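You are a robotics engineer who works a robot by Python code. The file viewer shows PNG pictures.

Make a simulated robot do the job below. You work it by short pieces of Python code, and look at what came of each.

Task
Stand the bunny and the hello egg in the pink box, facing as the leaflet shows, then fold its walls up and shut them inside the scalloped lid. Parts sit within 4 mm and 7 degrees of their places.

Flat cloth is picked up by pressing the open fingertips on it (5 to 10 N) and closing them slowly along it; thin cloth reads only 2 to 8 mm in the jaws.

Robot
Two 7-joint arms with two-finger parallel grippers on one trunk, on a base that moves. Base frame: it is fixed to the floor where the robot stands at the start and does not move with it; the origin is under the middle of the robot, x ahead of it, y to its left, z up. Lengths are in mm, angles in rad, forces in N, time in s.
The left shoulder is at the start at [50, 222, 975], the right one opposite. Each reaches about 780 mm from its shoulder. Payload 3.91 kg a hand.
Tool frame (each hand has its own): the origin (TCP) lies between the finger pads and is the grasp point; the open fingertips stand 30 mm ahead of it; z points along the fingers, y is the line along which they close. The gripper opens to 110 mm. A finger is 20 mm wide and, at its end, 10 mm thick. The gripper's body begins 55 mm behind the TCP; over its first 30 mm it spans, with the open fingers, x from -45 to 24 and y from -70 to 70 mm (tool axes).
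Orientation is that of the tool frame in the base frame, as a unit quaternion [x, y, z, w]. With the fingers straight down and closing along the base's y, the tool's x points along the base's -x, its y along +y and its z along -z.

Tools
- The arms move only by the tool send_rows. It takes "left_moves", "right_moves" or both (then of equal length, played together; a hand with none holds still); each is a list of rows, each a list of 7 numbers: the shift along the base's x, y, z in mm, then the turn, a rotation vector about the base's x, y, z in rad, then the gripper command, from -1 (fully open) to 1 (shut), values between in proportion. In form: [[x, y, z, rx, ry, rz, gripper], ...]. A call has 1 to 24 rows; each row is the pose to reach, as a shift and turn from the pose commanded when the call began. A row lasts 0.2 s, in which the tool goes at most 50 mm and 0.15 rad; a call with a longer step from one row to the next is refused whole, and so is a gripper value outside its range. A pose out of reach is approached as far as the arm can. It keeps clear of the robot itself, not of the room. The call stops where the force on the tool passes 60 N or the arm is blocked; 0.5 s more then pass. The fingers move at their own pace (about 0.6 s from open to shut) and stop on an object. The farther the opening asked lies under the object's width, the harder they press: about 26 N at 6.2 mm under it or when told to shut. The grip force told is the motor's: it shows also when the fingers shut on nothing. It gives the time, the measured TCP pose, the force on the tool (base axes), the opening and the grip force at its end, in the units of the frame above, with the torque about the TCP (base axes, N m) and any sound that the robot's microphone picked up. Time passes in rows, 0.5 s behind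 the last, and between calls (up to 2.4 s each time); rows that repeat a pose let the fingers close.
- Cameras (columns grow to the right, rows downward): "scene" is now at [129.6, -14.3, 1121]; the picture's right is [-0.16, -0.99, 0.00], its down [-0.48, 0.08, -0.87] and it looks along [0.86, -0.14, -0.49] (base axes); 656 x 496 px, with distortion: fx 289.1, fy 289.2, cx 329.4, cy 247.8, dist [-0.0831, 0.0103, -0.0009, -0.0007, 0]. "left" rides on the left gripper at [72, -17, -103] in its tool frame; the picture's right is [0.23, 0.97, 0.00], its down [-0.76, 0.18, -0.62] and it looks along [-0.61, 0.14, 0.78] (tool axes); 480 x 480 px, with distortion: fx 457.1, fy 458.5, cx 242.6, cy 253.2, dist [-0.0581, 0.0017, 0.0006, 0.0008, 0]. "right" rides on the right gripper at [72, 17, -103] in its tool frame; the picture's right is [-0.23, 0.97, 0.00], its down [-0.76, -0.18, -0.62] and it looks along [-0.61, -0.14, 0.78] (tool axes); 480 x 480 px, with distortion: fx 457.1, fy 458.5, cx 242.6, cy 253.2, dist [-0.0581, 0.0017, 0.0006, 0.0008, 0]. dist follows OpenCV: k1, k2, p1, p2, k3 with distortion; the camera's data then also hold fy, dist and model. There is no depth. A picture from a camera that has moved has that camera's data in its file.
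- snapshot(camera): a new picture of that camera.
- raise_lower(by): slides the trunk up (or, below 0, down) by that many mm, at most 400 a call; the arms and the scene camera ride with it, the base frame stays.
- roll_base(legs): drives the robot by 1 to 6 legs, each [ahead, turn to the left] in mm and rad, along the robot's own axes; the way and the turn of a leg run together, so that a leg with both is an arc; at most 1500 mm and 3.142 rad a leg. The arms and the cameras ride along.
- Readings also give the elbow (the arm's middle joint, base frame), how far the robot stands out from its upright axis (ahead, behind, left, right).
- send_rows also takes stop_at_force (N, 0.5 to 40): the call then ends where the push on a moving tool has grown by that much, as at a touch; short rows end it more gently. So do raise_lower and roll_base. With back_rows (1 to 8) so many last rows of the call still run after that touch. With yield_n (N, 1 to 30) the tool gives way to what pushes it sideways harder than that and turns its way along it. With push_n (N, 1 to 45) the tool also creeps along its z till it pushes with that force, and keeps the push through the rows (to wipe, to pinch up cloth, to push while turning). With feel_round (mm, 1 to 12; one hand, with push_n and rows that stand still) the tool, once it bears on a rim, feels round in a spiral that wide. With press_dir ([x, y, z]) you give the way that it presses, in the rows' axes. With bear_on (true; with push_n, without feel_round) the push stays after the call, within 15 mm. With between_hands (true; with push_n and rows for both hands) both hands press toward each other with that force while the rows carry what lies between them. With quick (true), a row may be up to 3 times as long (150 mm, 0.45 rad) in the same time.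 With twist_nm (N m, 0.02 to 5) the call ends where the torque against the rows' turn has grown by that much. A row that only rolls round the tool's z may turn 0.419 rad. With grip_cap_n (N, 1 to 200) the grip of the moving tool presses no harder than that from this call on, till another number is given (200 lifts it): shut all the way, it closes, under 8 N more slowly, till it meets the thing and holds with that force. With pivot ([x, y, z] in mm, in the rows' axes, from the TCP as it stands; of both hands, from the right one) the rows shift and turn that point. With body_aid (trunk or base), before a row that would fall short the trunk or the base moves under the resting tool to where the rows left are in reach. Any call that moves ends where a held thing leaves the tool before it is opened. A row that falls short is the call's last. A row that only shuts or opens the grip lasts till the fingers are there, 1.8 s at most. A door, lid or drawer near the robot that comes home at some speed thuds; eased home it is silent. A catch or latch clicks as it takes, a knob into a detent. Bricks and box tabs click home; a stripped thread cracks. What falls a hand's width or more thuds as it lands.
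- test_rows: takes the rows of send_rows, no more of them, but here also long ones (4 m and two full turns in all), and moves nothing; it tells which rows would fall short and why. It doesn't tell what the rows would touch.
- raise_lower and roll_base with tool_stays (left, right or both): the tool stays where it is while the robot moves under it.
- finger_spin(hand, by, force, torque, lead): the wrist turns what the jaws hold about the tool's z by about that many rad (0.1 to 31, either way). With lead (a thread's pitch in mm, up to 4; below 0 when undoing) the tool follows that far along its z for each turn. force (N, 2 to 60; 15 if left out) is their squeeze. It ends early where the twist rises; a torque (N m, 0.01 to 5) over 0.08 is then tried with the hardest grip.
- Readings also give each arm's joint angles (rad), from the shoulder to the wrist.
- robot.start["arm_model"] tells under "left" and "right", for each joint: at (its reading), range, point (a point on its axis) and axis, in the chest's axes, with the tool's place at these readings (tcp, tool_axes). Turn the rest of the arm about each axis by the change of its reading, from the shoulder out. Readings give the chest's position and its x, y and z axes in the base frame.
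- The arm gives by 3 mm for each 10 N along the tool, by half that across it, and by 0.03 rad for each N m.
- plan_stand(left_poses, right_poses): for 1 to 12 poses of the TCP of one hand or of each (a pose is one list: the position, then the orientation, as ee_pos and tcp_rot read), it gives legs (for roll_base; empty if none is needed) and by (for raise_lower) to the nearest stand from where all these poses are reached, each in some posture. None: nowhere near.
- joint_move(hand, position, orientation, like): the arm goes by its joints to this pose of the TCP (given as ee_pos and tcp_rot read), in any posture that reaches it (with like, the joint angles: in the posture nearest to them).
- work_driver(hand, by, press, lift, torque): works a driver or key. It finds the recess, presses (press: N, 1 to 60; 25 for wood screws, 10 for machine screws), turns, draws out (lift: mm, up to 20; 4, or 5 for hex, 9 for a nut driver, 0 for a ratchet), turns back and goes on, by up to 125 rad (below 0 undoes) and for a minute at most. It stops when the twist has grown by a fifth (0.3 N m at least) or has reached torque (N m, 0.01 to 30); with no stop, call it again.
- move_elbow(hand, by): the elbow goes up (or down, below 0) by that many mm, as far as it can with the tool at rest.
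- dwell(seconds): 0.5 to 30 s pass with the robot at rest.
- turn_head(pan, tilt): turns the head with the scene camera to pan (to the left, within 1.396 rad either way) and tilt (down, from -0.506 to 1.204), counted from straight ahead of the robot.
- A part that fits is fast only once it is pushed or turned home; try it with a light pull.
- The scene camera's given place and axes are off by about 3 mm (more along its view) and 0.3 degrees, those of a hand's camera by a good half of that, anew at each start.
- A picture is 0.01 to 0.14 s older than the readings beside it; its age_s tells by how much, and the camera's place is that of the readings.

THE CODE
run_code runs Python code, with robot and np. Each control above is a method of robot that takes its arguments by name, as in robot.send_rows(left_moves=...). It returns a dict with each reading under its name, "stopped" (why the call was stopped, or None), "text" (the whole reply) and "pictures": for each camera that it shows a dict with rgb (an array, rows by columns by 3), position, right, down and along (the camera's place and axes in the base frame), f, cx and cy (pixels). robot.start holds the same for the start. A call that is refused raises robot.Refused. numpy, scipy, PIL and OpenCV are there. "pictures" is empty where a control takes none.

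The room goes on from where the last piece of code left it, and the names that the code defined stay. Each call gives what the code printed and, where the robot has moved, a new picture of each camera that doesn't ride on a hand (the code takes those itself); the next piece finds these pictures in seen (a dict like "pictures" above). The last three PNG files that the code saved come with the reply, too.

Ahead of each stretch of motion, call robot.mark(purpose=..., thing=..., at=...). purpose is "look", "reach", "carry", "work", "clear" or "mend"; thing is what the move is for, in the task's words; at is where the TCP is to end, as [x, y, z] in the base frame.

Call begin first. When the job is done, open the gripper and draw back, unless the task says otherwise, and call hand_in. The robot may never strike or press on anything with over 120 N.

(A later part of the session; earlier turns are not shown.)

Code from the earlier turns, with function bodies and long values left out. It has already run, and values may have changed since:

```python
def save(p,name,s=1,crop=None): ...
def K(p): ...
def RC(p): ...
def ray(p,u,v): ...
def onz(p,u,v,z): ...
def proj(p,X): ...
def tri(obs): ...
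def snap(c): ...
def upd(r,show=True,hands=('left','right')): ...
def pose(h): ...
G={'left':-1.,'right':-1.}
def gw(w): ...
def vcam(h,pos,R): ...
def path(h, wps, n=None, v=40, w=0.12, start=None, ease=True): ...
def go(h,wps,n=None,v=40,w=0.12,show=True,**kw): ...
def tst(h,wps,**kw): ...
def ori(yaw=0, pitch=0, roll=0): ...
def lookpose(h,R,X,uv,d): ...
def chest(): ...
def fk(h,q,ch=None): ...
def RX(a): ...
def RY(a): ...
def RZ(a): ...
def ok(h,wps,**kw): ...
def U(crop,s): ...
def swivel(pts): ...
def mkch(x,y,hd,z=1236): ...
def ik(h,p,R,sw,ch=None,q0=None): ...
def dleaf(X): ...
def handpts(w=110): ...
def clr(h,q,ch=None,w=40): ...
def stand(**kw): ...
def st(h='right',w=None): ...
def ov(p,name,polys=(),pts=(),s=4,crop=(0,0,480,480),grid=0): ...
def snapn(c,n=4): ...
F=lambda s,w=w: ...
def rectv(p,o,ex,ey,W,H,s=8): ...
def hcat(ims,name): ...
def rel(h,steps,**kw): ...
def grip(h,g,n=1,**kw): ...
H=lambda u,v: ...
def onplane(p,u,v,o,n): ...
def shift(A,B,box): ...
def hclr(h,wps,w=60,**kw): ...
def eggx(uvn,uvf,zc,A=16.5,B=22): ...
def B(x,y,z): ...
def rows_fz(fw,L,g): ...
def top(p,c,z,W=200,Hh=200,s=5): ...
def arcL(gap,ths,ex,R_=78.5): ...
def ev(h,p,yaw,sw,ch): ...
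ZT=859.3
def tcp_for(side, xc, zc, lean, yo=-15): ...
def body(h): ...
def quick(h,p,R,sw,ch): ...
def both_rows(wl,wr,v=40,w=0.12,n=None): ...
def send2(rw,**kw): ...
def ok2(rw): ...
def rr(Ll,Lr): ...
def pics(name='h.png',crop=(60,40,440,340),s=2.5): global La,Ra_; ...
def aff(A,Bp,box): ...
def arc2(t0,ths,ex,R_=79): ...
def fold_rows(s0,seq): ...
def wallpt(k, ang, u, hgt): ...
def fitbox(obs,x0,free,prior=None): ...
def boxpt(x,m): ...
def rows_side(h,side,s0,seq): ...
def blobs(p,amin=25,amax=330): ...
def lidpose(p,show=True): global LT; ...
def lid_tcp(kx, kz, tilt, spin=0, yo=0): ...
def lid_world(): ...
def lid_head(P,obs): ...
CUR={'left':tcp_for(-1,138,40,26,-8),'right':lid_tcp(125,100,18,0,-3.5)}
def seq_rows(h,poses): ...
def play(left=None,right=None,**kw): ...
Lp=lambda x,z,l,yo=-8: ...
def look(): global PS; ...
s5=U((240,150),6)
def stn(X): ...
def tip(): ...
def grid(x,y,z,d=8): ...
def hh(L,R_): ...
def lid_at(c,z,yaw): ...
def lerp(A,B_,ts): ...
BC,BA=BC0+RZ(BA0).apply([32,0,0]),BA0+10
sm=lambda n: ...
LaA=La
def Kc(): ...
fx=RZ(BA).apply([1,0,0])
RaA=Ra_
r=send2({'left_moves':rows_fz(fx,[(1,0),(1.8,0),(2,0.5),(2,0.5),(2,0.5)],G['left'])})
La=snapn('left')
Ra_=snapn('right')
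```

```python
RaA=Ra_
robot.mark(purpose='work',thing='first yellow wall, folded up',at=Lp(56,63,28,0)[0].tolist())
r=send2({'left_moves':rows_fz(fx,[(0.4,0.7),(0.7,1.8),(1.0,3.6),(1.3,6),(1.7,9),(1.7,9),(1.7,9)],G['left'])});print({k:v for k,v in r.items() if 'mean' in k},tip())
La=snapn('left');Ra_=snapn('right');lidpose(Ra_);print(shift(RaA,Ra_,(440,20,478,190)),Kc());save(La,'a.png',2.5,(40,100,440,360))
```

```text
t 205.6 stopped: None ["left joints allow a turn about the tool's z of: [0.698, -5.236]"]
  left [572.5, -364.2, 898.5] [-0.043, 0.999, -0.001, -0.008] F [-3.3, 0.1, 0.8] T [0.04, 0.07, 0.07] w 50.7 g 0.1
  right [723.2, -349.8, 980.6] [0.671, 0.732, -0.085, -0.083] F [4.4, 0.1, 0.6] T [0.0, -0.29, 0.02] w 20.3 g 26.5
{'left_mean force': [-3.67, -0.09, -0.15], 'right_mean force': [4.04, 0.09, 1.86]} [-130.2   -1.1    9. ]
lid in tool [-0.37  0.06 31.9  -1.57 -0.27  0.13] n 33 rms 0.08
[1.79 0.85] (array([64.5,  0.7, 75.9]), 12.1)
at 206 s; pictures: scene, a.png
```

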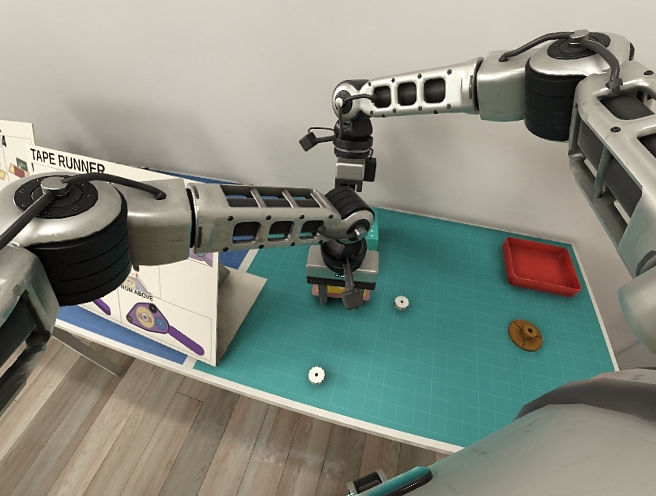

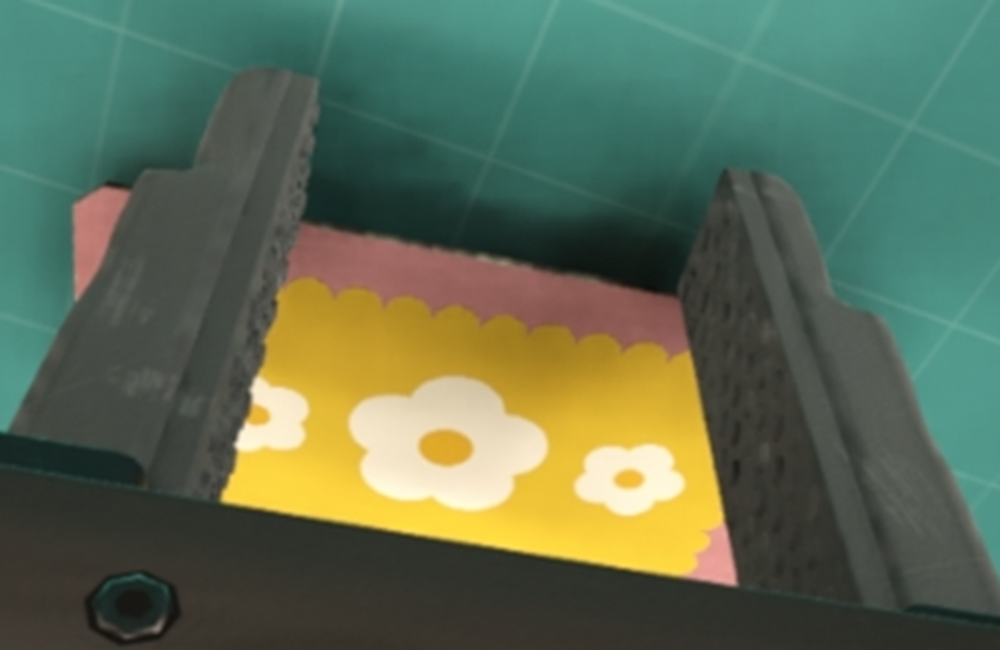

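```python
sd=lambda t:np.sin(np.radians(t));cd=lambda t:np.cos(np.radians(t))
ths=[9,13,17,21,25,29,33,37,41,45,48];ex=[0.1,0.3,0.6,0.9,1.2,1.5,1.5,1.5,1.5,1.5,1.5];lo=[0,0,0,0,0,0,0.5,1.2,2,3,3.5]
r=send2({'left_moves':rows_fz(fx,[(78*(cd(6)-cd(t))+e,78*(sd(t)-sd(6))-l) for t,e,l in zip(ths,ex,lo)],G['left'])});print(tip());look();print(Kc())
```

```text
t 208.1 stopped: None ["left joints allow a turn about the tool's z of: [0.698, -5.236]"]
  left [601.5, -361.2, 945.4] [-0.041, 0.999, -0.001, -0.007] F [0.8, -0.8, 0.2] T [-0.01, 0.02, -0.02] w 50.7 g 0.4
  right [721.9, -349.1, 980.7] [0.67, 0.732, -0.087, -0.085] F [1.7, -0.3, 1.4] T [0.03, -0.12, 0.04] w 20.3 g 25.5
[-101.    -0.5   56. ]
lid in tool [-0.37  0.09 31.86 -1.79 -0.25  0.18] n 33 rms 0.07
(array([63.1,  1.5, 75.9]), 12.2)
at 208 s; pictures: scene, h.png, s.png
```

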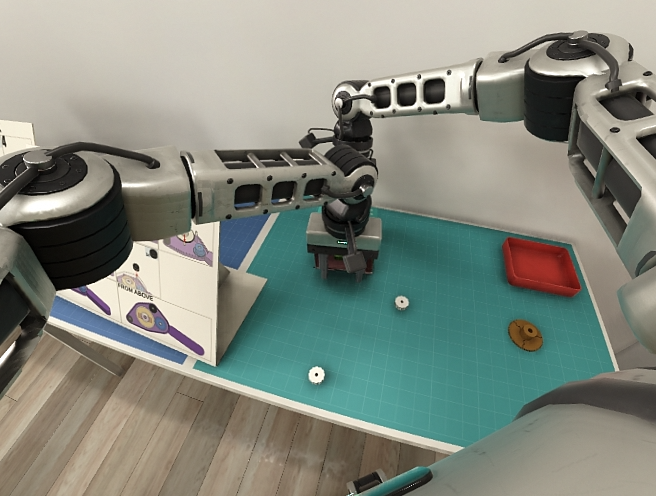

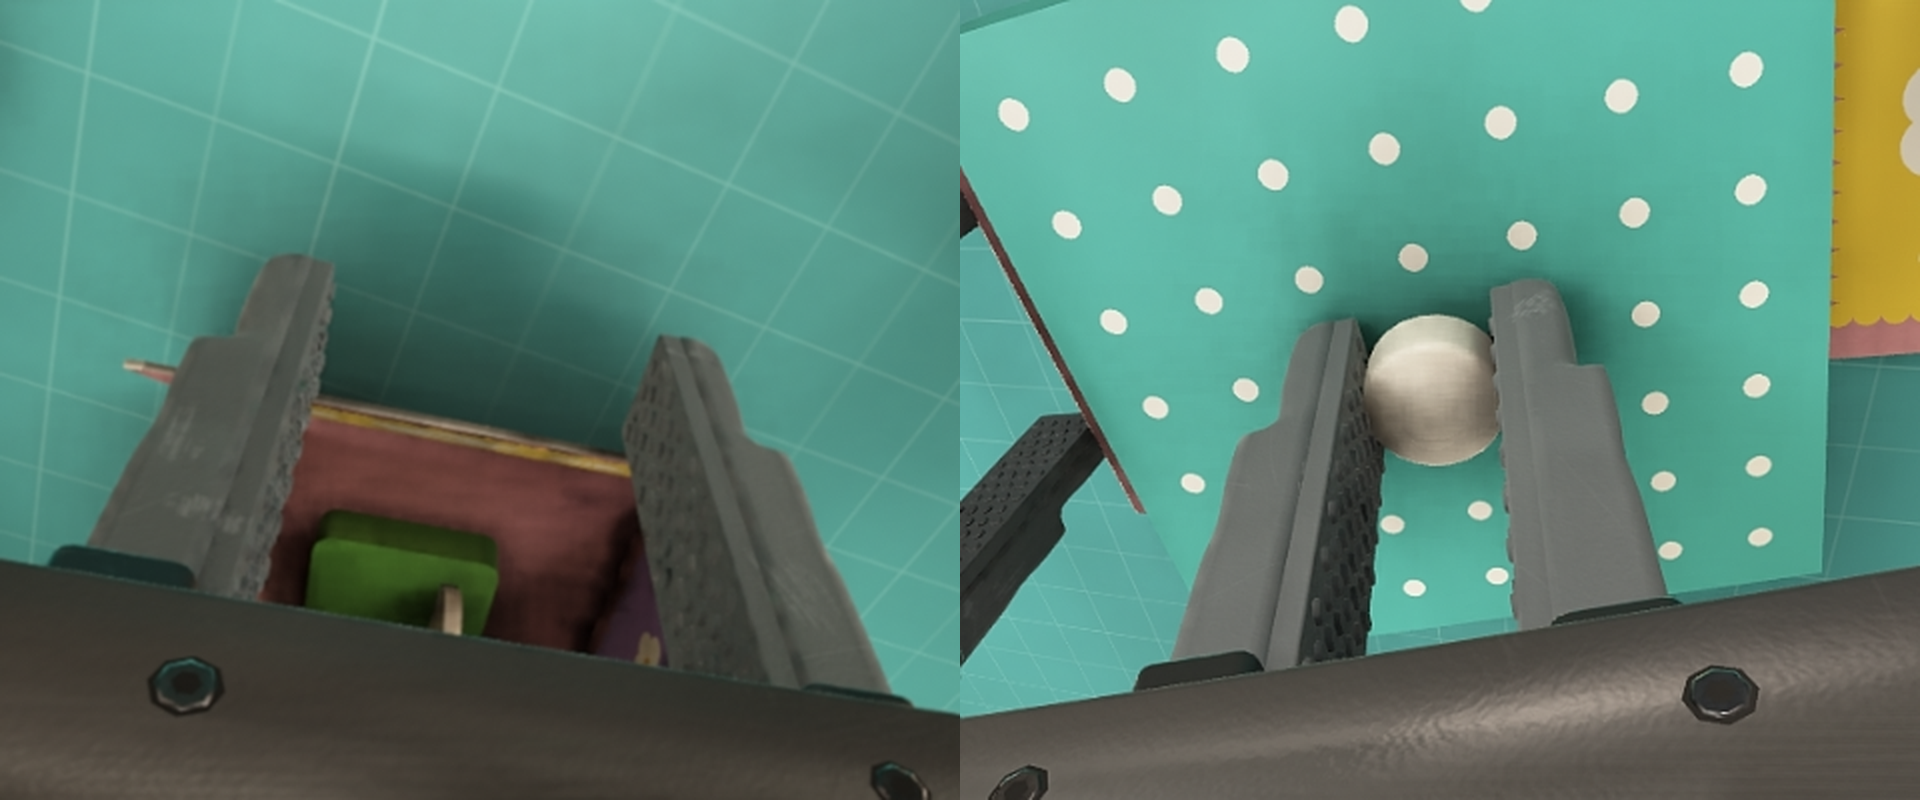

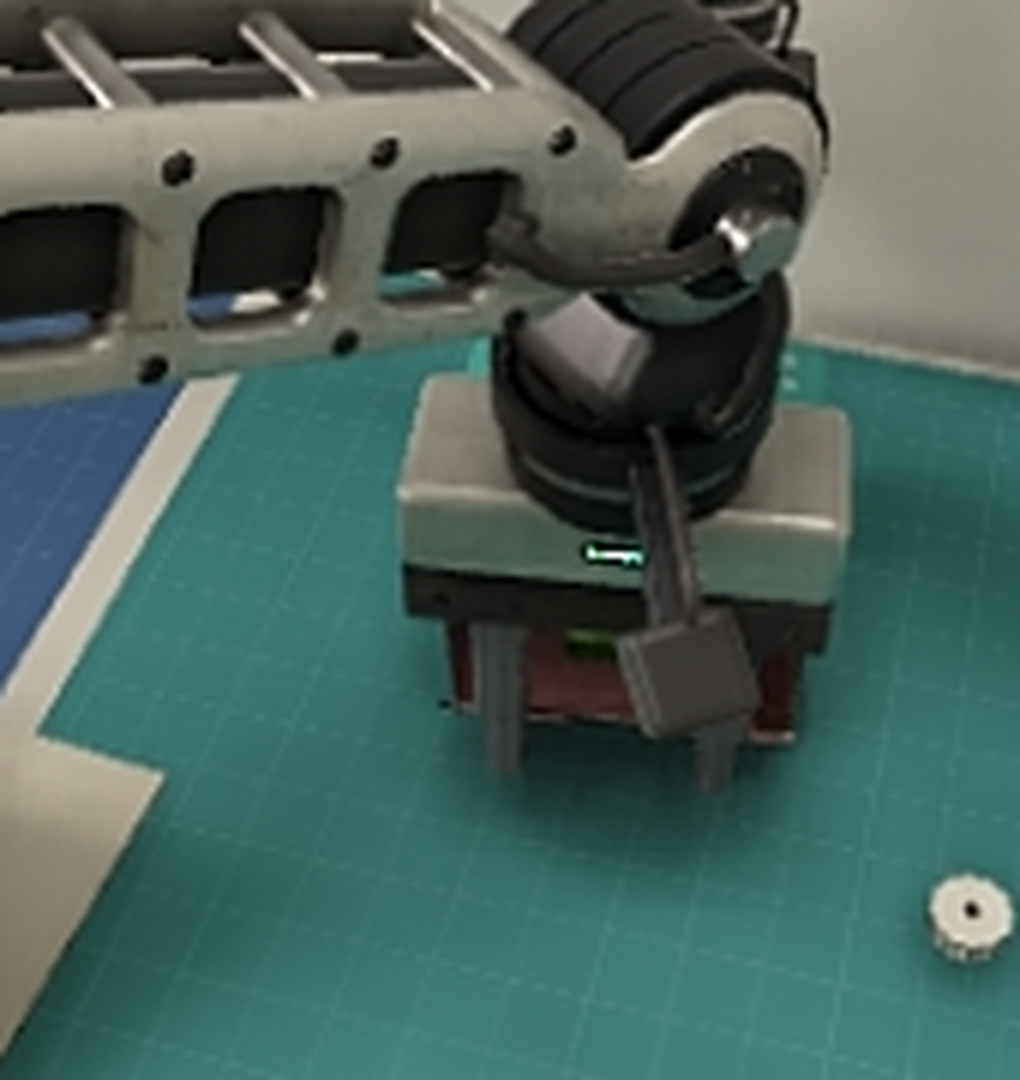

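```python
X,e=tri([(La,*H(125,366)),(Ra_,*H(1141-960,512))]);print('wall corner',stn(X),e)
X,e=tri([(La,*H(125,366)),(PS,*s5(794,738))]);print('wall corner',stn(X),e)
p,R=pose('left')
for y in(-25.4,25.4): print('finger corner in right cam',(proj(Ra_,p+R.apply([[-10,y,30],[10,y,30]]))+0.5)*2+[960,0])
for uv in[(1830-960,360),(1919-960,355),(1840-960,300),(1842-960,105)]: print('R',uv,stn(onz(Ra_,*H(*uv),ZT+1)))
print('hinge',stn(onz(La,*H(312,416),ZT+1.5)),stn(onz(La,*H(630,477),ZT+1.5)))
print('yellow inner edge before (left, pin picture)',stn(onz(LaA,*H(440,575),ZT+3.5)),stn(onz(LaA,*H(451,486),ZT+3.5)))
save(Ra_,'a.png',5,(0,70,140,290))
```

```text
wall corner [-99.7 -54.2  64.1] [1.7, 1.7]
wall corner [-93.6 -58.4  50.6] [3.2, 3.2]
finger corner in right cam [[1107.765  411.054]
 [1044.746  416.045]]
finger corner in right cam [[1008.575  219.36 ]
 [ 940.804  231.918]]
R (870, 360) [ 70.9 -58.3   1. ]
R (959, 355) [ 91.9 -58.3   1. ]
R (880, 300) [ 72.8 -41.5   1. ]
R (882, 105) [72.1  5.2  1. ]
hinge [-54.6 -30.2   1.5] [-54.8  51.4   1.5]
yellow inner edge before (left, pin picture) [-75.4   1.8   3.5] [-101.    -1.1    3.5]
at 208 s; pictures: a.png
```

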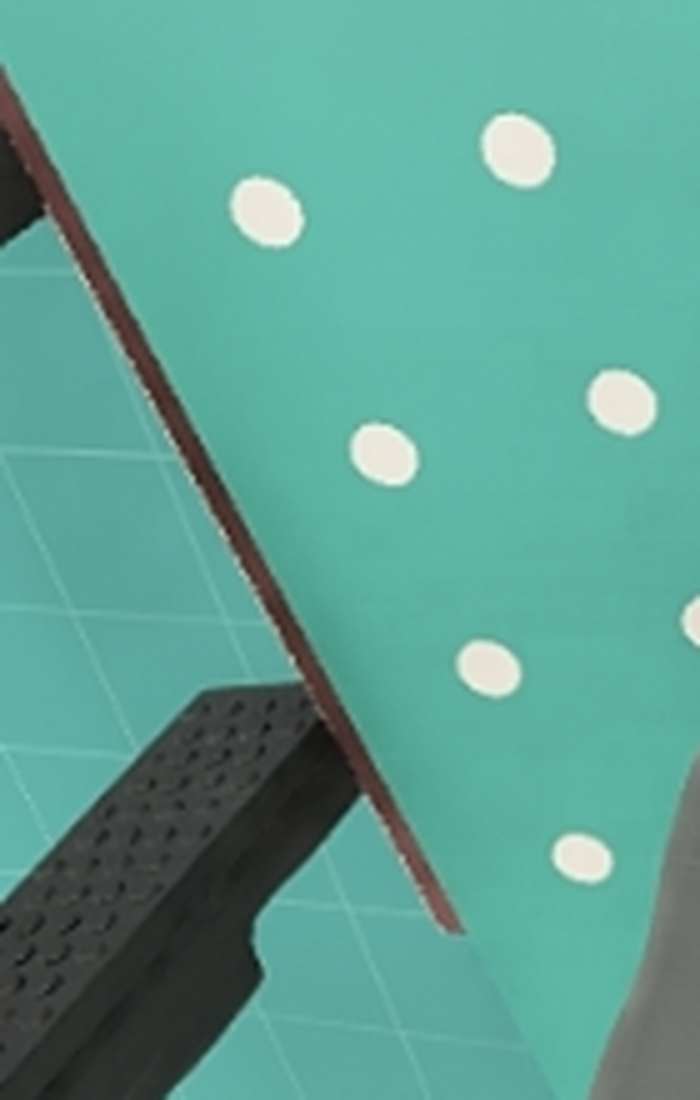

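```python
BC=B(2.5,-0.5,0);CUR['right']=pose('right');CUR['left']=Lp(104.3,55.5,-0.8,0);print(Kc())
Ll=[Lp(*a,0) for a in[(100,58,1.5),(94,61,6),(87,62.5,11),(80,63,16),(73,63.5,21),(67,63.5,25.5),(62.5,63,29),(60,63,31),(59,63,32)]]
Rr=lerp(CUR['right'],lid_tcp(62.3,74.9,15,-90,0.7),[.15,.5,.85,1,1,1,1,1,1])
print([hh(a,b) for a,b in zip(Ll,Rr)])
r=play(left=Ll,right=Rr);look();print(Kc(),tip())
```

```text
(array([60.6,  2. , 75.9]), 12.2)
[19, 26, 33, 37, 41, 44, 47, 49, 50]
t 210.3 stopped: None ["left joints allow a turn about the tool's z of: [1.396, -5.236]", "right joints allow a turn about the tool's z of: [3.84, -2.269]"]
  left [631.9, -360.0, 944.2] [-0.041, 0.961, 0.013, 0.275] F [0.4, 0.2, 0.2] T [0.0, -0.01, -0.01] w 50.7 g 0.0
  right [726.4, -350.5, 981.8] [0.67, 0.727, -0.106, -0.102] F [-0.2, 0.6, 1.6] T [0.08, -0.09, 0.04] w 20.3 g 26.0
{}
lid in tool [-0.37  0.07 31.88 -1.8  -0.17  0.18] n 33 rms 0.06
(array([62.6,  0.3, 74.4]), 15.1) [-58.3  -1.1  64.7]
at 210 s; pictures: scene, h.png, s.png
```

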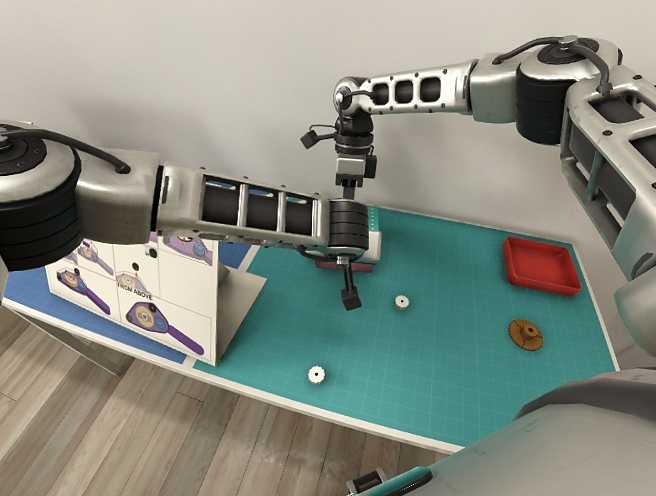

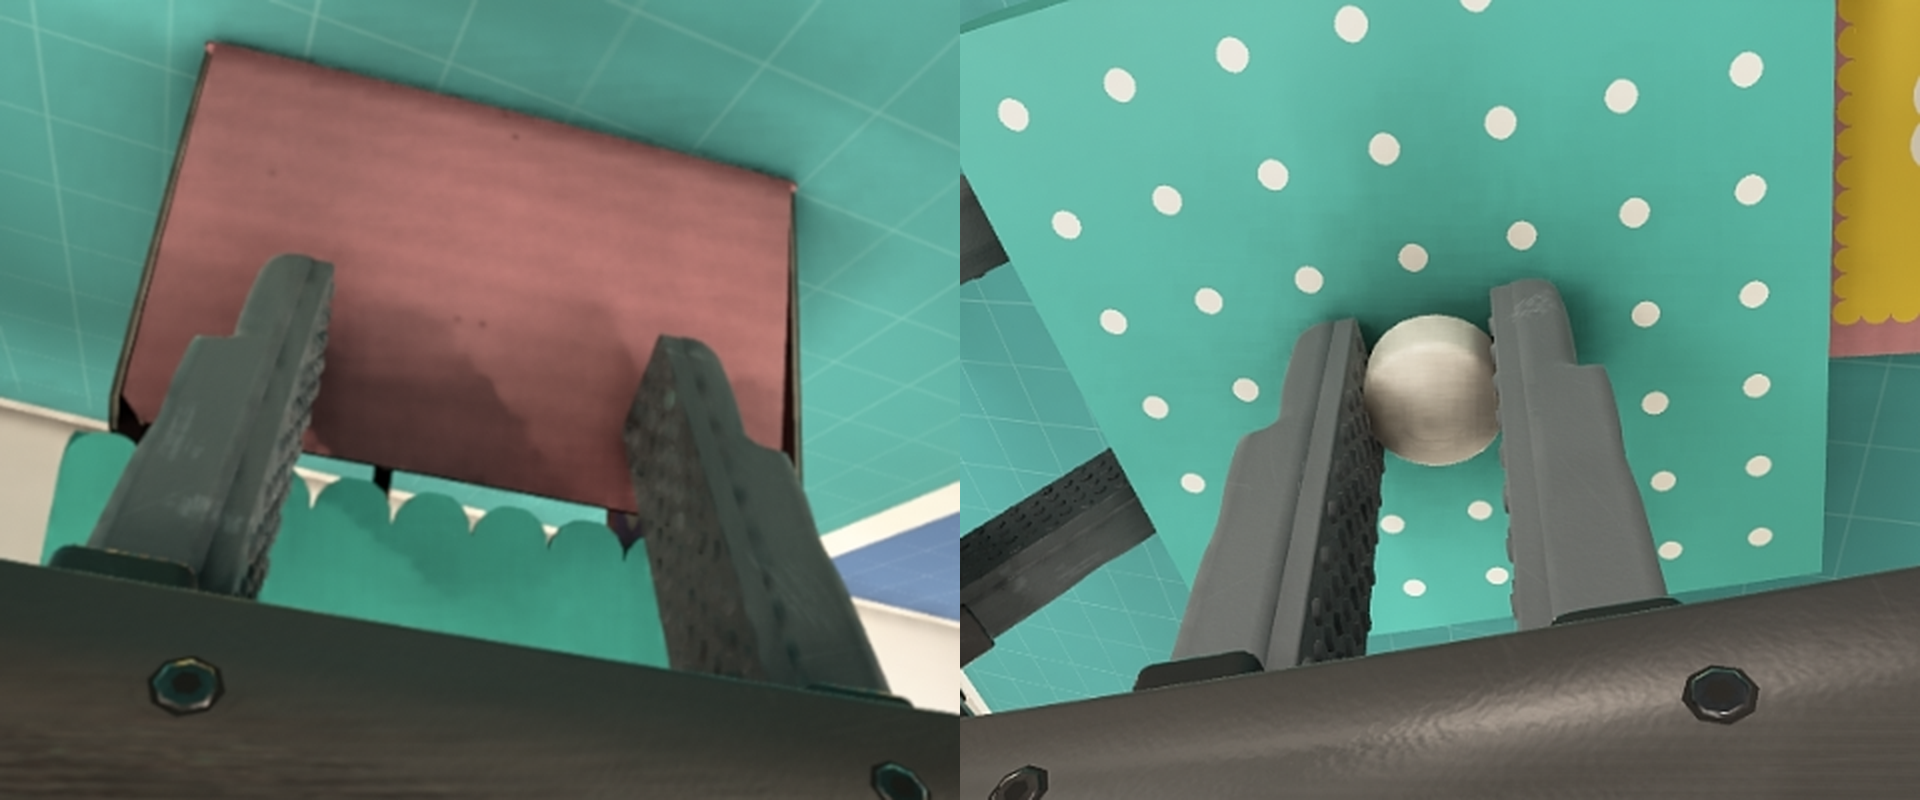

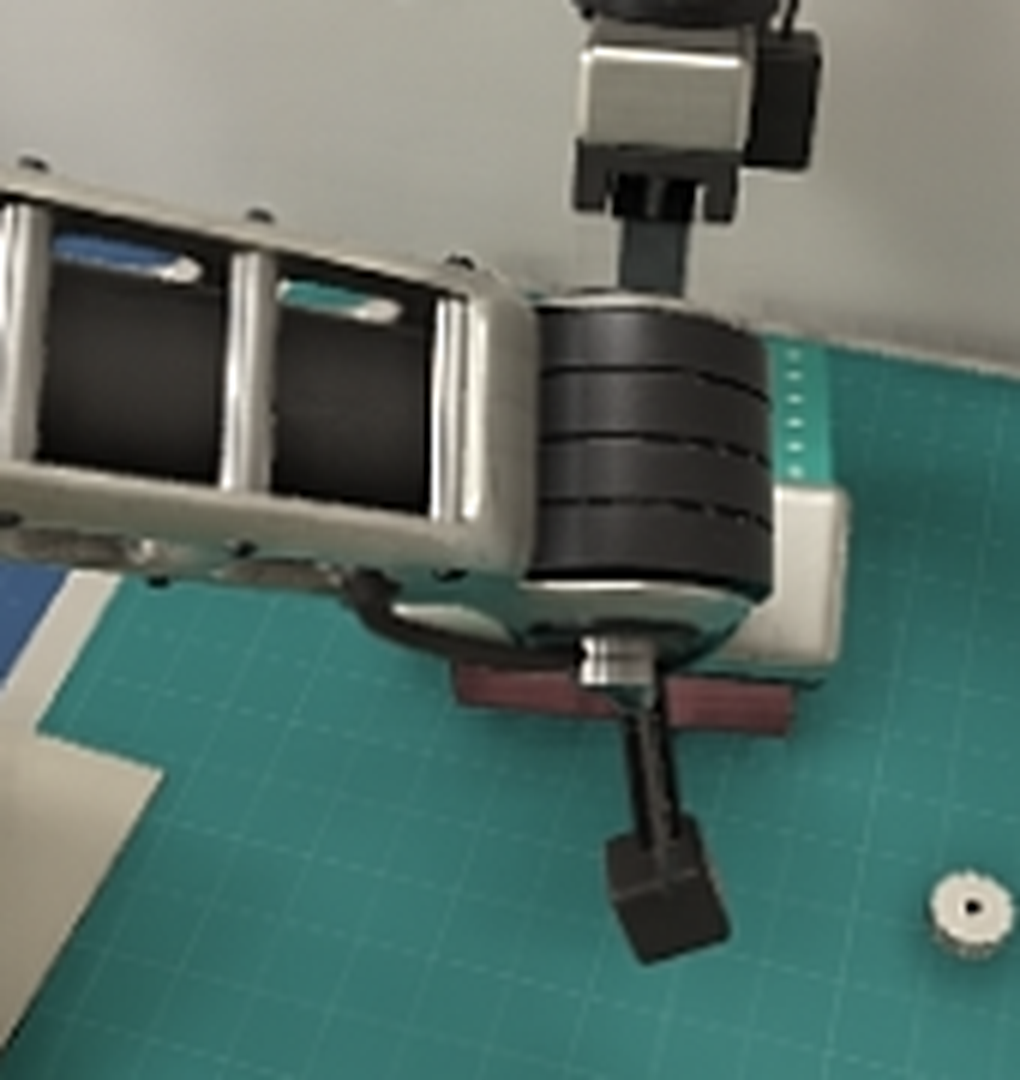

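```python
Rr=[lid_tcp(*a,-90,0.5) for a in[(62.3,75.2,13.7),(62.3,75.6,11.5),(62.3,76.2,9.2),(62.3,76.8,7.5)]]
Ll=[Lp(*a,0) for a in[(58.7,61,32),(58.4,57.5,32),(58.4,53.5,32),(58.7,50.5,32)]]
robot.mark(purpose='work',thing='scalloped lid over the first yellow wall',at=lid_tcp(62,80,0,-90)[0].tolist())
r=play(left=Ll,right=Rr);look();print(Kc(),tip())
```

```text
t 211.6 stopped: None ["left joints allow a turn about the tool's z of: [1.396, -5.236]", "right joints allow a turn about the tool's z of: [3.665, -2.443]"]
  left [631.1, -360.0, 930.9] [-0.04, 0.961, 0.013, 0.274] F [-0.8, 0.2, 0.6] T [-0.03, -0.01, -0.02] w 50.7 g 0.1
  right [719.4, -349.6, 974.1] [0.676, 0.733, -0.059, -0.059] F [0.9, 0.7, 1.5] T [0.0, -0.14, 0.04] w 20.3 g 25.8
{}
lid in tool [-0.35  0.1  31.86 -1.85 -0.06  0.17] n 33 rms 0.07
(array([61.4,  1.8, 73.6]), 7.7) [-59.1  -1.1  51.4]
at 212 s; pictures: scene, h.png, s.png
```

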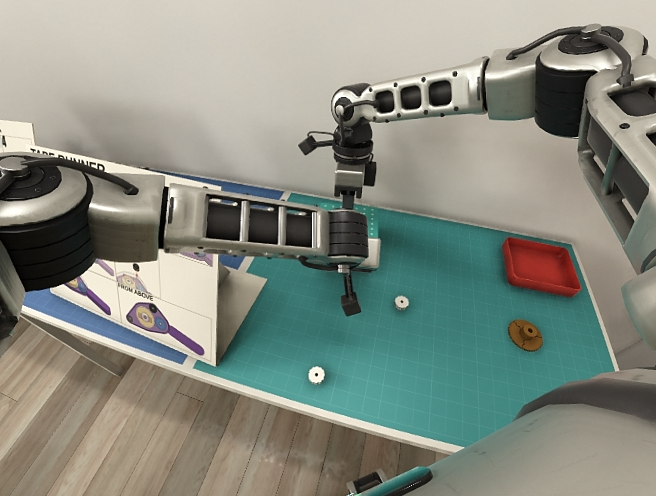

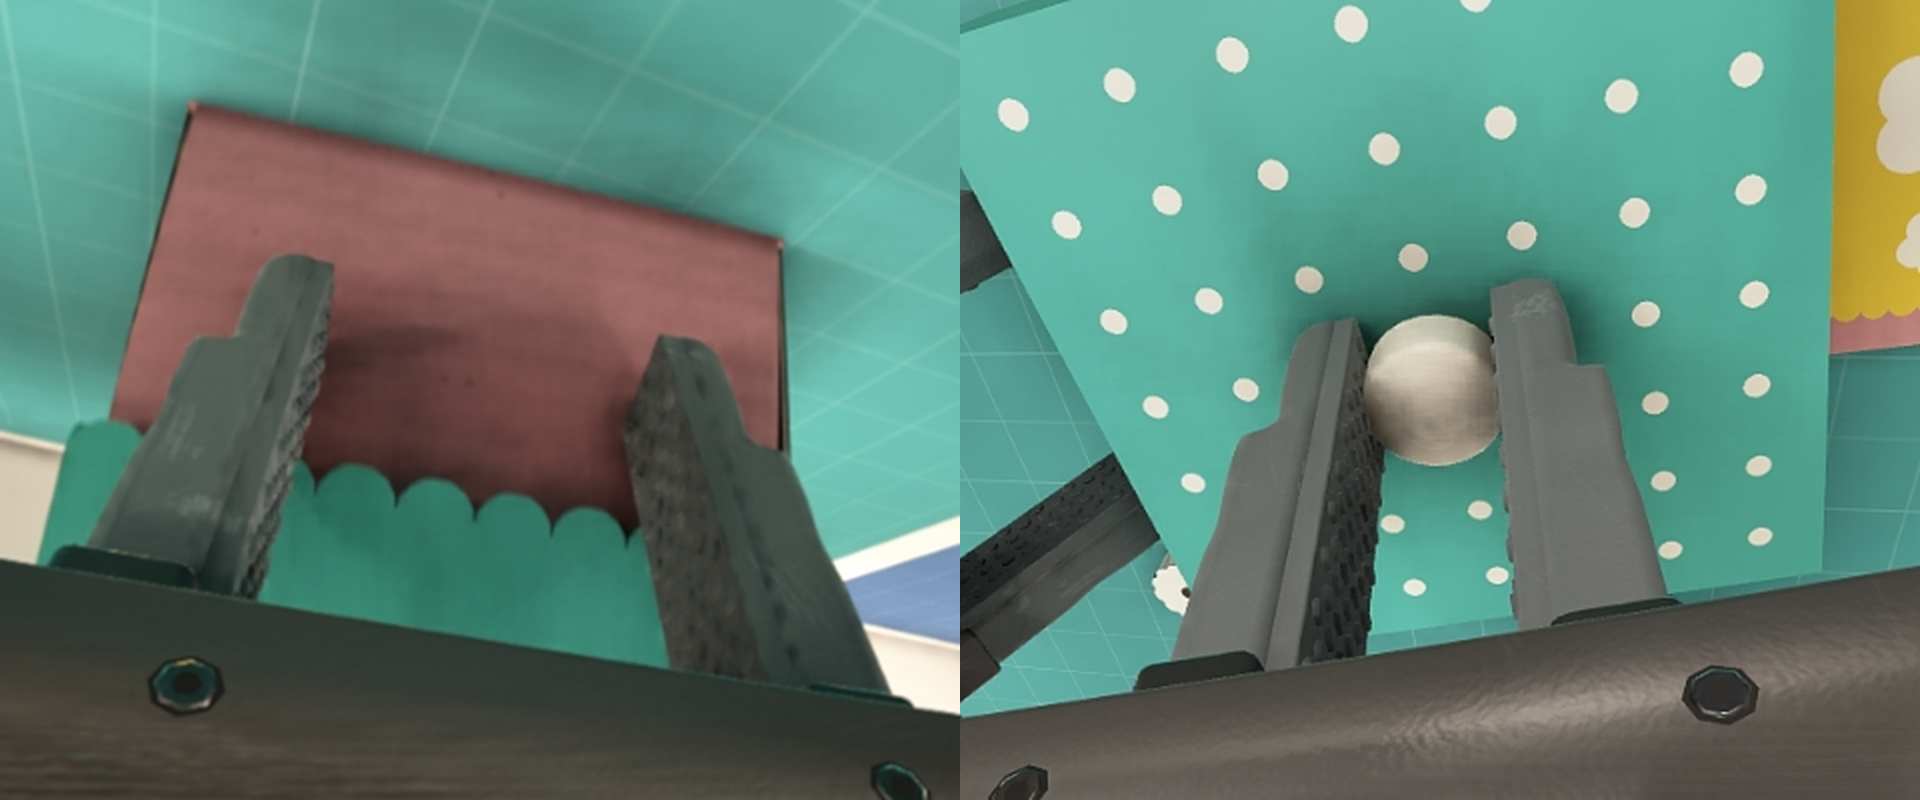

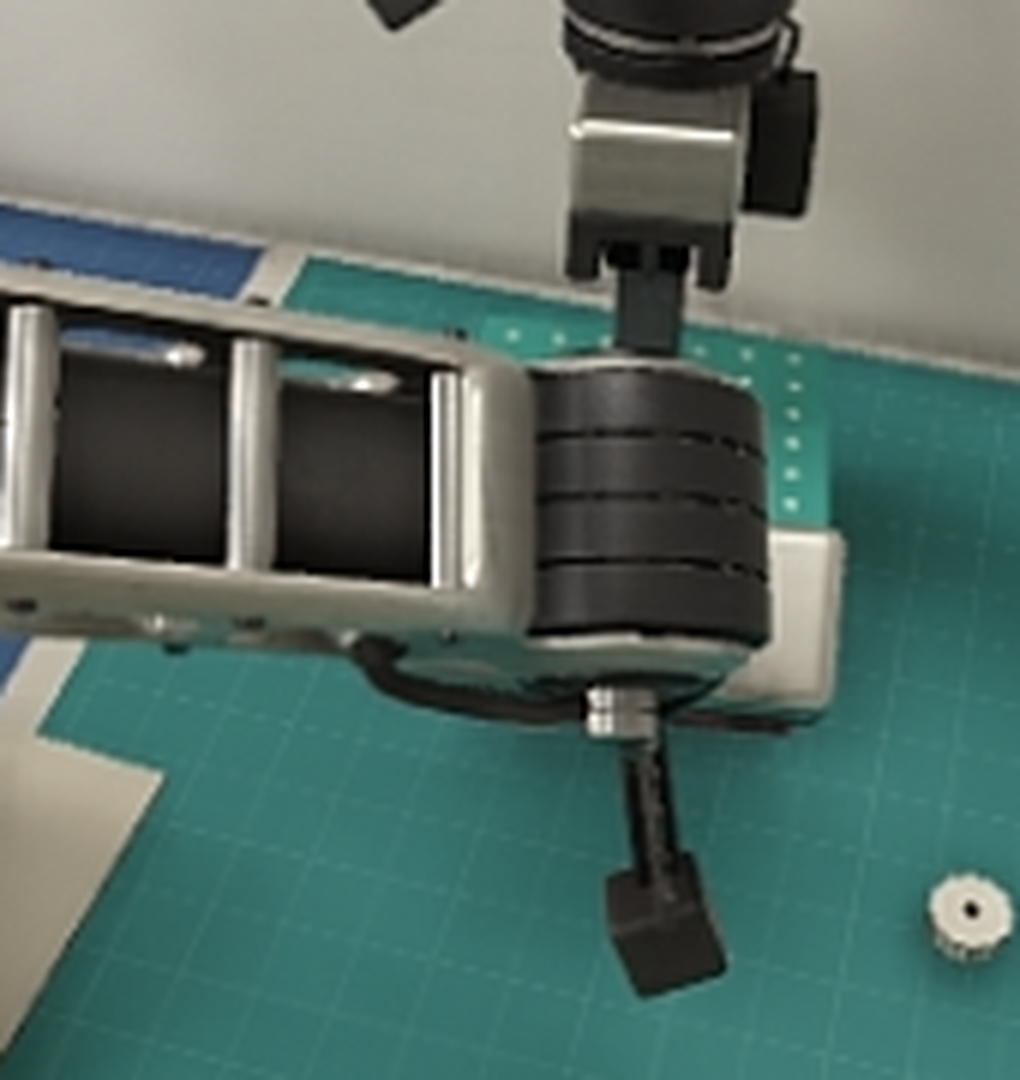

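```python
Rr=[lid_tcp(*a,-90,0.5) for a in[(62.3,77.8,6),(62.3,79.3,3.6),(62.3,80.7,1.4),(62.3,81.5,0),(62.3,81.5,0)]]
Ll=[Lp(*a,y) for a,y in[((63,49,32),0),((74,48,31),1),((92,48,28),4),((114,47,23),9),((132,46,18),14)]]
r=play(left=Ll,right=Rr);print(Kc())
c0_=B(0.3,0.5,0);y0_=BA-90
BC,BA=np.array([687.,-316.,0]),9.7
wt=np.r_[.3,.6,.9,np.ones(18),.9,.6,.3];tt=np.cumsum(wt)/wt.sum();tp=np.r_[sm(16),np.ones(8)]
Rr=[lid_at(c0_+(BC-c0_)*a,81.5,y0_+(BA-270-y0_)*t) for a,t in zip(tp,tt)]
Ll=lerp(CUR['left'],Lp(160,22,-0.8,0),np.r_[sm(13),np.ones(11)])
print([hh(a,b) for a,b in zip(Ll,Rr)])
fl=grid((58,141),(-62,62),(0,0.1),5)
print('flap to knob',[round(np.linalg.norm((c0_+(BC-c0_)*a+RZ(y0_+90+(BA-270-y0_)*t).apply(fl))[:,:2]-[591,-482],axis=1).min()) for a,t in zip(tp,tt)])
if min(hh(a,b) for a,b in zip(Ll,Rr))>15:
    robot.mark(purpose='work',thing='pink box, turned by its lid to bring the last wall to the front',at=Rr[-1][0].tolist())
    r=play(left=Ll,right=Rr);look();print(Kc(),tip())
```

```text
t 213.1 stopped: None ["left joints allow a turn about the tool's z of: [1.222, -5.411]", "right joints allow a turn about the tool's z of: [3.491, -2.618]"]
  left [565.9, -350.8, 932.1] [-0.04, 0.987, 0.008, 0.156] F [0.0, -0.4, 0.1] T [0.02, -0.01, -0.01] w 50.7 g 0.1
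  right [714.7, -350.6, 972.5] [0.678, 0.735, -0.014, -0.017] F [0.0, -0.8, -1.0] T [0.0, 0.02, 0.02] w 20.3 g 26.1
{}
(array([61.3,  1.2, 79.2]), 0.7)
[60, 58, 54, 51, 50, 51, 53, 57, 62, 68, 76, 79, 67, 57, 49, 43, 38, 34, 32, 33, 37, 41, 44, 44]
flap to knob [197, 190, 179, 166, 153, 140, 128, 118, 109, 96, 78, 58, 41, 38, 46, 50, 50, 47, 40, 39, 52, 69, 80, 85]
t 218.3 stopped: None ["left joints allow a turn about the tool's z of: [1.047, -4.887]", "right joints allow a turn about the tool's z of: [0.175, -5.76]"]
  left [522.5, -346.0, 912.7] [-0.082, 0.997, 0.0, -0.007] F [0.6, -0.2, 0.5] T [0.0, -0.01, -0.02] w 50.7 g 0.0
  right [685.5, -314.7, 974.1] [0.764, -0.645, 0.016, -0.013] F [-0.4, -0.3, 0.7] T [0.03, 0.05, 0.03] w 20.3 g 25.8
{}
lid in tool [-0.36  0.09 31.87 -1.81 -0.1   0.16] n 33 rms 0.07
(array([62. ,  1.6, 82. ]), -0.5) [-157.6   -1.9   23.3]
at 218 s; pictures: scene, h.png, s.png
```

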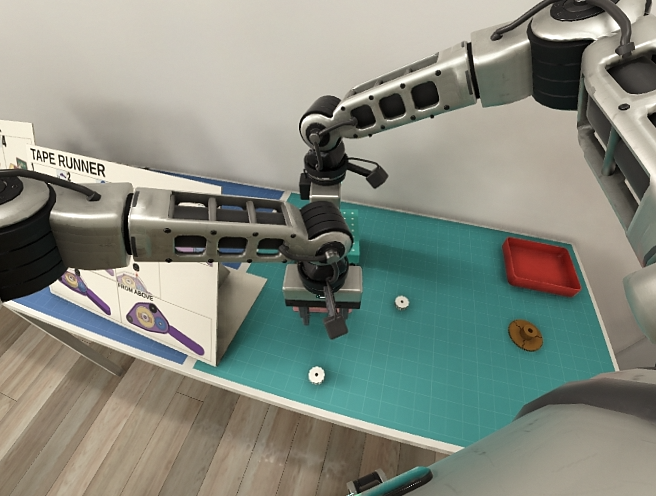

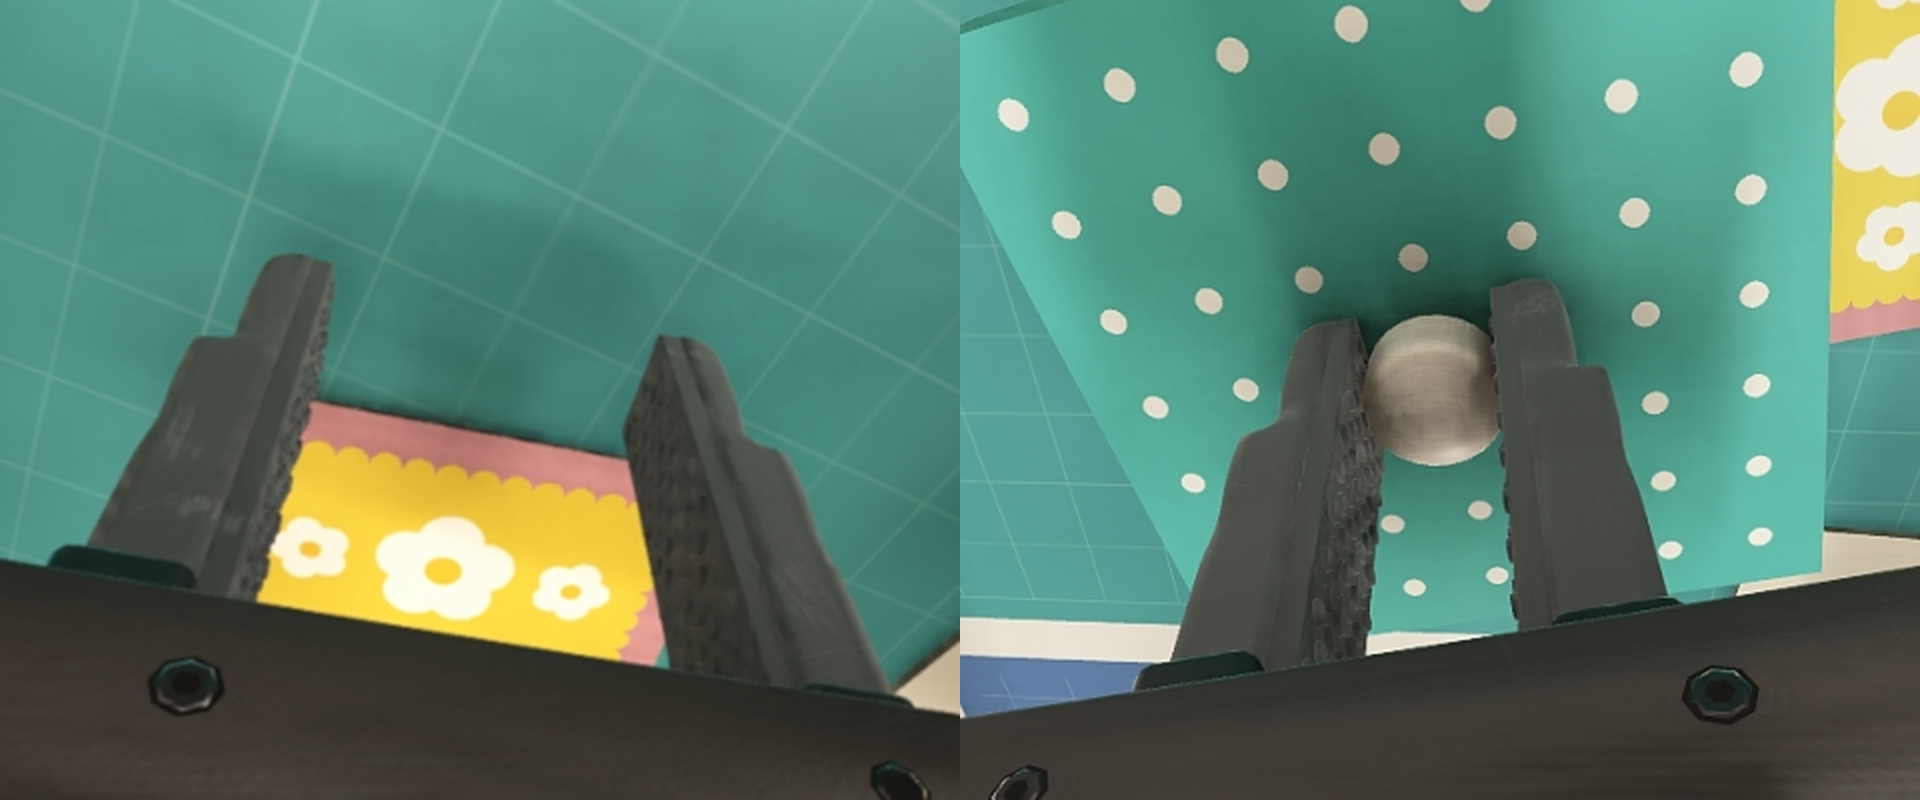

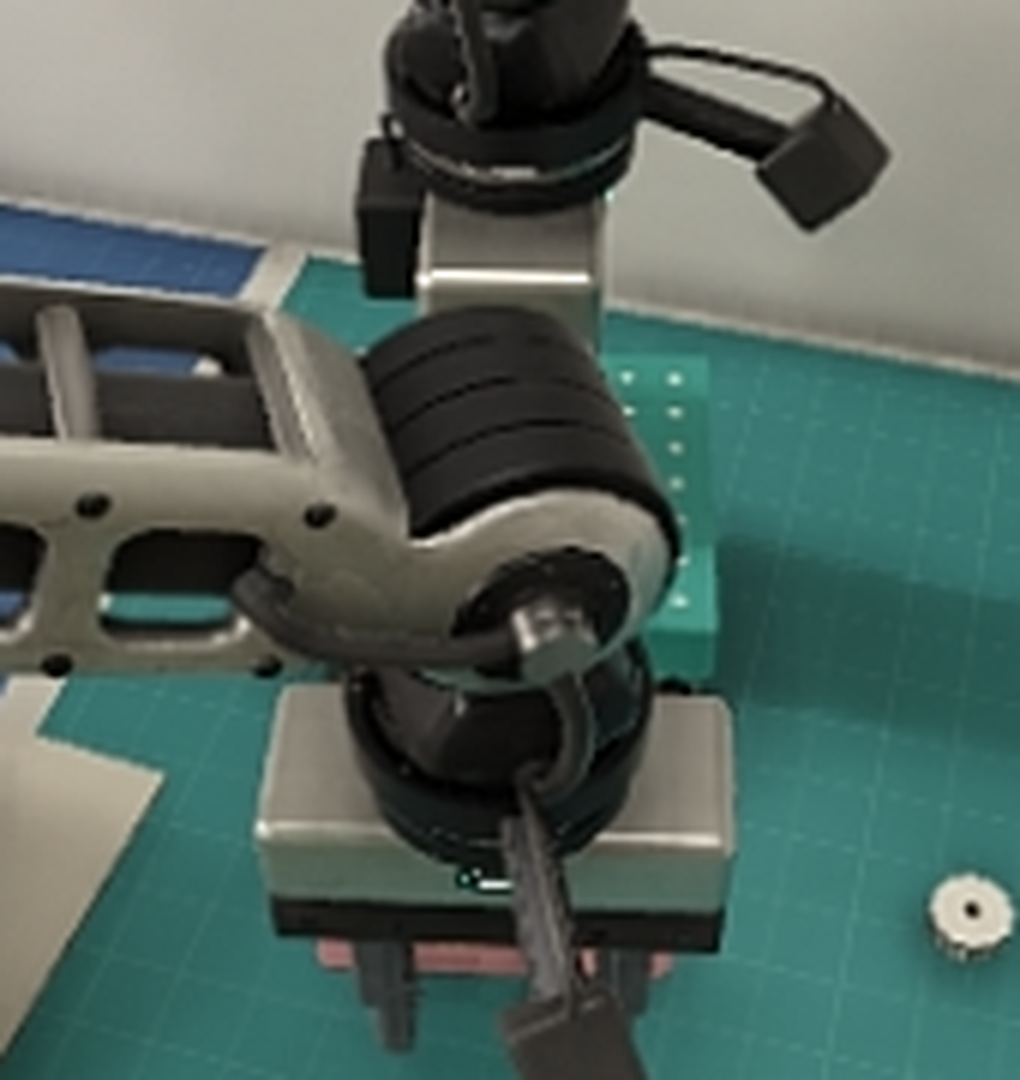

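```python
for z in(1,3):
    print(z,'L',[stn(onz(La,*H(*uv),ZT+z)).tolist() for uv in[(318,402),(627,463),(310,549),(442,571),(571,592),(661,660)]])
    print(z,'R',[stn(onz(Ra_,*H(uv[0]-960,uv[1]),ZT+z)).tolist() for uv in[(1900,110),(1894,236),(1831,344),(1919,327)]])
print('S',[stn(onz(PS,*s5(*uv),ZT+1)).tolist() for uv in[(324,971),(669,977),(318,950),(675,958)]]);st('right');st('left')
```

```text
1 L [[-137.9, -27.8, 1.0], [-137.5, 37.2, 1.0], [-99.0, -25.2, 1.0], [-99.2, 5.2, 1.0], [-99.4, 36.0, 1.0], [-82.0, 64.6, 1.0]]
1 R [[-101.6, 4.0, 1.0], [-101.7, 34.3, 1.0], [-87.1, 61.6, 1.0], [-109.5, 61.0, 1.0]]
3 L [[-139.2, -27.7, 3.0], [-138.7, 36.5, 3.0], [-100.8, -25.1, 3.0], [-100.9, 4.9, 3.0], [-101.2, 35.3, 3.0], [-84.0, 63.5, 3.0]]
3 R [[-100.8, 3.3, 3.0], [-101.0, 33.4, 3.0], [-86.6, 60.4, 3.0], [-108.7, 59.8, 3.0]]
S [[-143.4, 59.7, 1.0], [-142.2, -49.8, 1.0], [-135.9, 62.4, 1.0], [-135.3, -51.9, 1.0]]
  q [1.831, 0.476, -2.213, 1.504, -1.318, 1.079, 2.85] elbow [621.9, -565.6, 1294.0] {'upper': 345, 'fore': 122, 'wrist': 116, 'hand': 94, 'sw': -59} chest z 1234.7
  q [1.484, -0.122, -1.925, 1.473, -1.616, 1.225, -1.908] elbow [375.0, -116.5, 1200.0] {'upper': 146, 'fore': 54, 'wrist': 93, 'hand': 71, 'sw': 78} chest z 1234.7
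at 218 s; pictures: none, as the robot has not moved
```

```python
BC=B(-4,3.7,0);CUR['right']=pose('right');CUR['left']=Lp(155.4,22.6,-0.8,-6.9);print(Kc())
Ll=lerp(CUR['left'],Lp(140,1.5,-0.8,0),sm(4))
robot.mark(purpose='reach',thing='edge of the last yellow wall',at=Lp(136,0,-0.8,0)[0].tolist())
Rr=lerp(CUR['right'],lid_tcp(65,78.5,7,-270,0),sm(4));print([hh(a,b) for a,b in zip(Ll,Rr)])
r=play(left=Ll,right=Rr)
r=send2({'left_moves':[[0,0,0,0,0,0,G['left']]]*4},push_n=3);print(tip(),Kc());look()
```

```text
(array([66. , -2.1, 82. ]), -0.5)
[43, 43, 42, 41]
t 219.6 stopped: None ["left joints allow a turn about the tool's z of: [0.873, -5.061]", "right joints allow a turn about the tool's z of: [0.349, -5.76]"]
  left [535.5, -335.3, 891.5] [-0.082, 0.997, 0.0, -0.007] F [-0.5, 0.4, -0.2] T [0.02, 0.02, 0.0] w 50.7 g 0.1
  right [690.9, -314.7, 977.1] [0.766, -0.641, -0.031, 0.033] F [-0.3, 1.1, -0.8] T [-0.04, -0.02, 0.01] w 20.3 g 26.1
{}
t 220.5 stopped: None ["left joints allow a turn about the tool's z of: [0.873, -5.061]"]
  left [537.0, -335.2, 890.3] [-0.082, 0.997, 0.0, -0.006] F [-0.1, 0.9, 4.7] T [0.02, -0.01, -0.02] w 51.1 g 0.1
  right [690.8, -314.6, 977.3] [0.766, -0.641, -0.032, 0.032] F [-0.2, -0.5, -1.3] T [0.02, -0.02, 0.0] w 20.3 g 25.3
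[-137.4    2.6    0.9] (array([66.4, -2.4, 77.2]), 7.0)
lid in tool [-0.36  0.09 31.87 -1.81 -0.09  0.16] n 33 rms 0.08
at 221 s; pictures: scene, h.png, s.png
```

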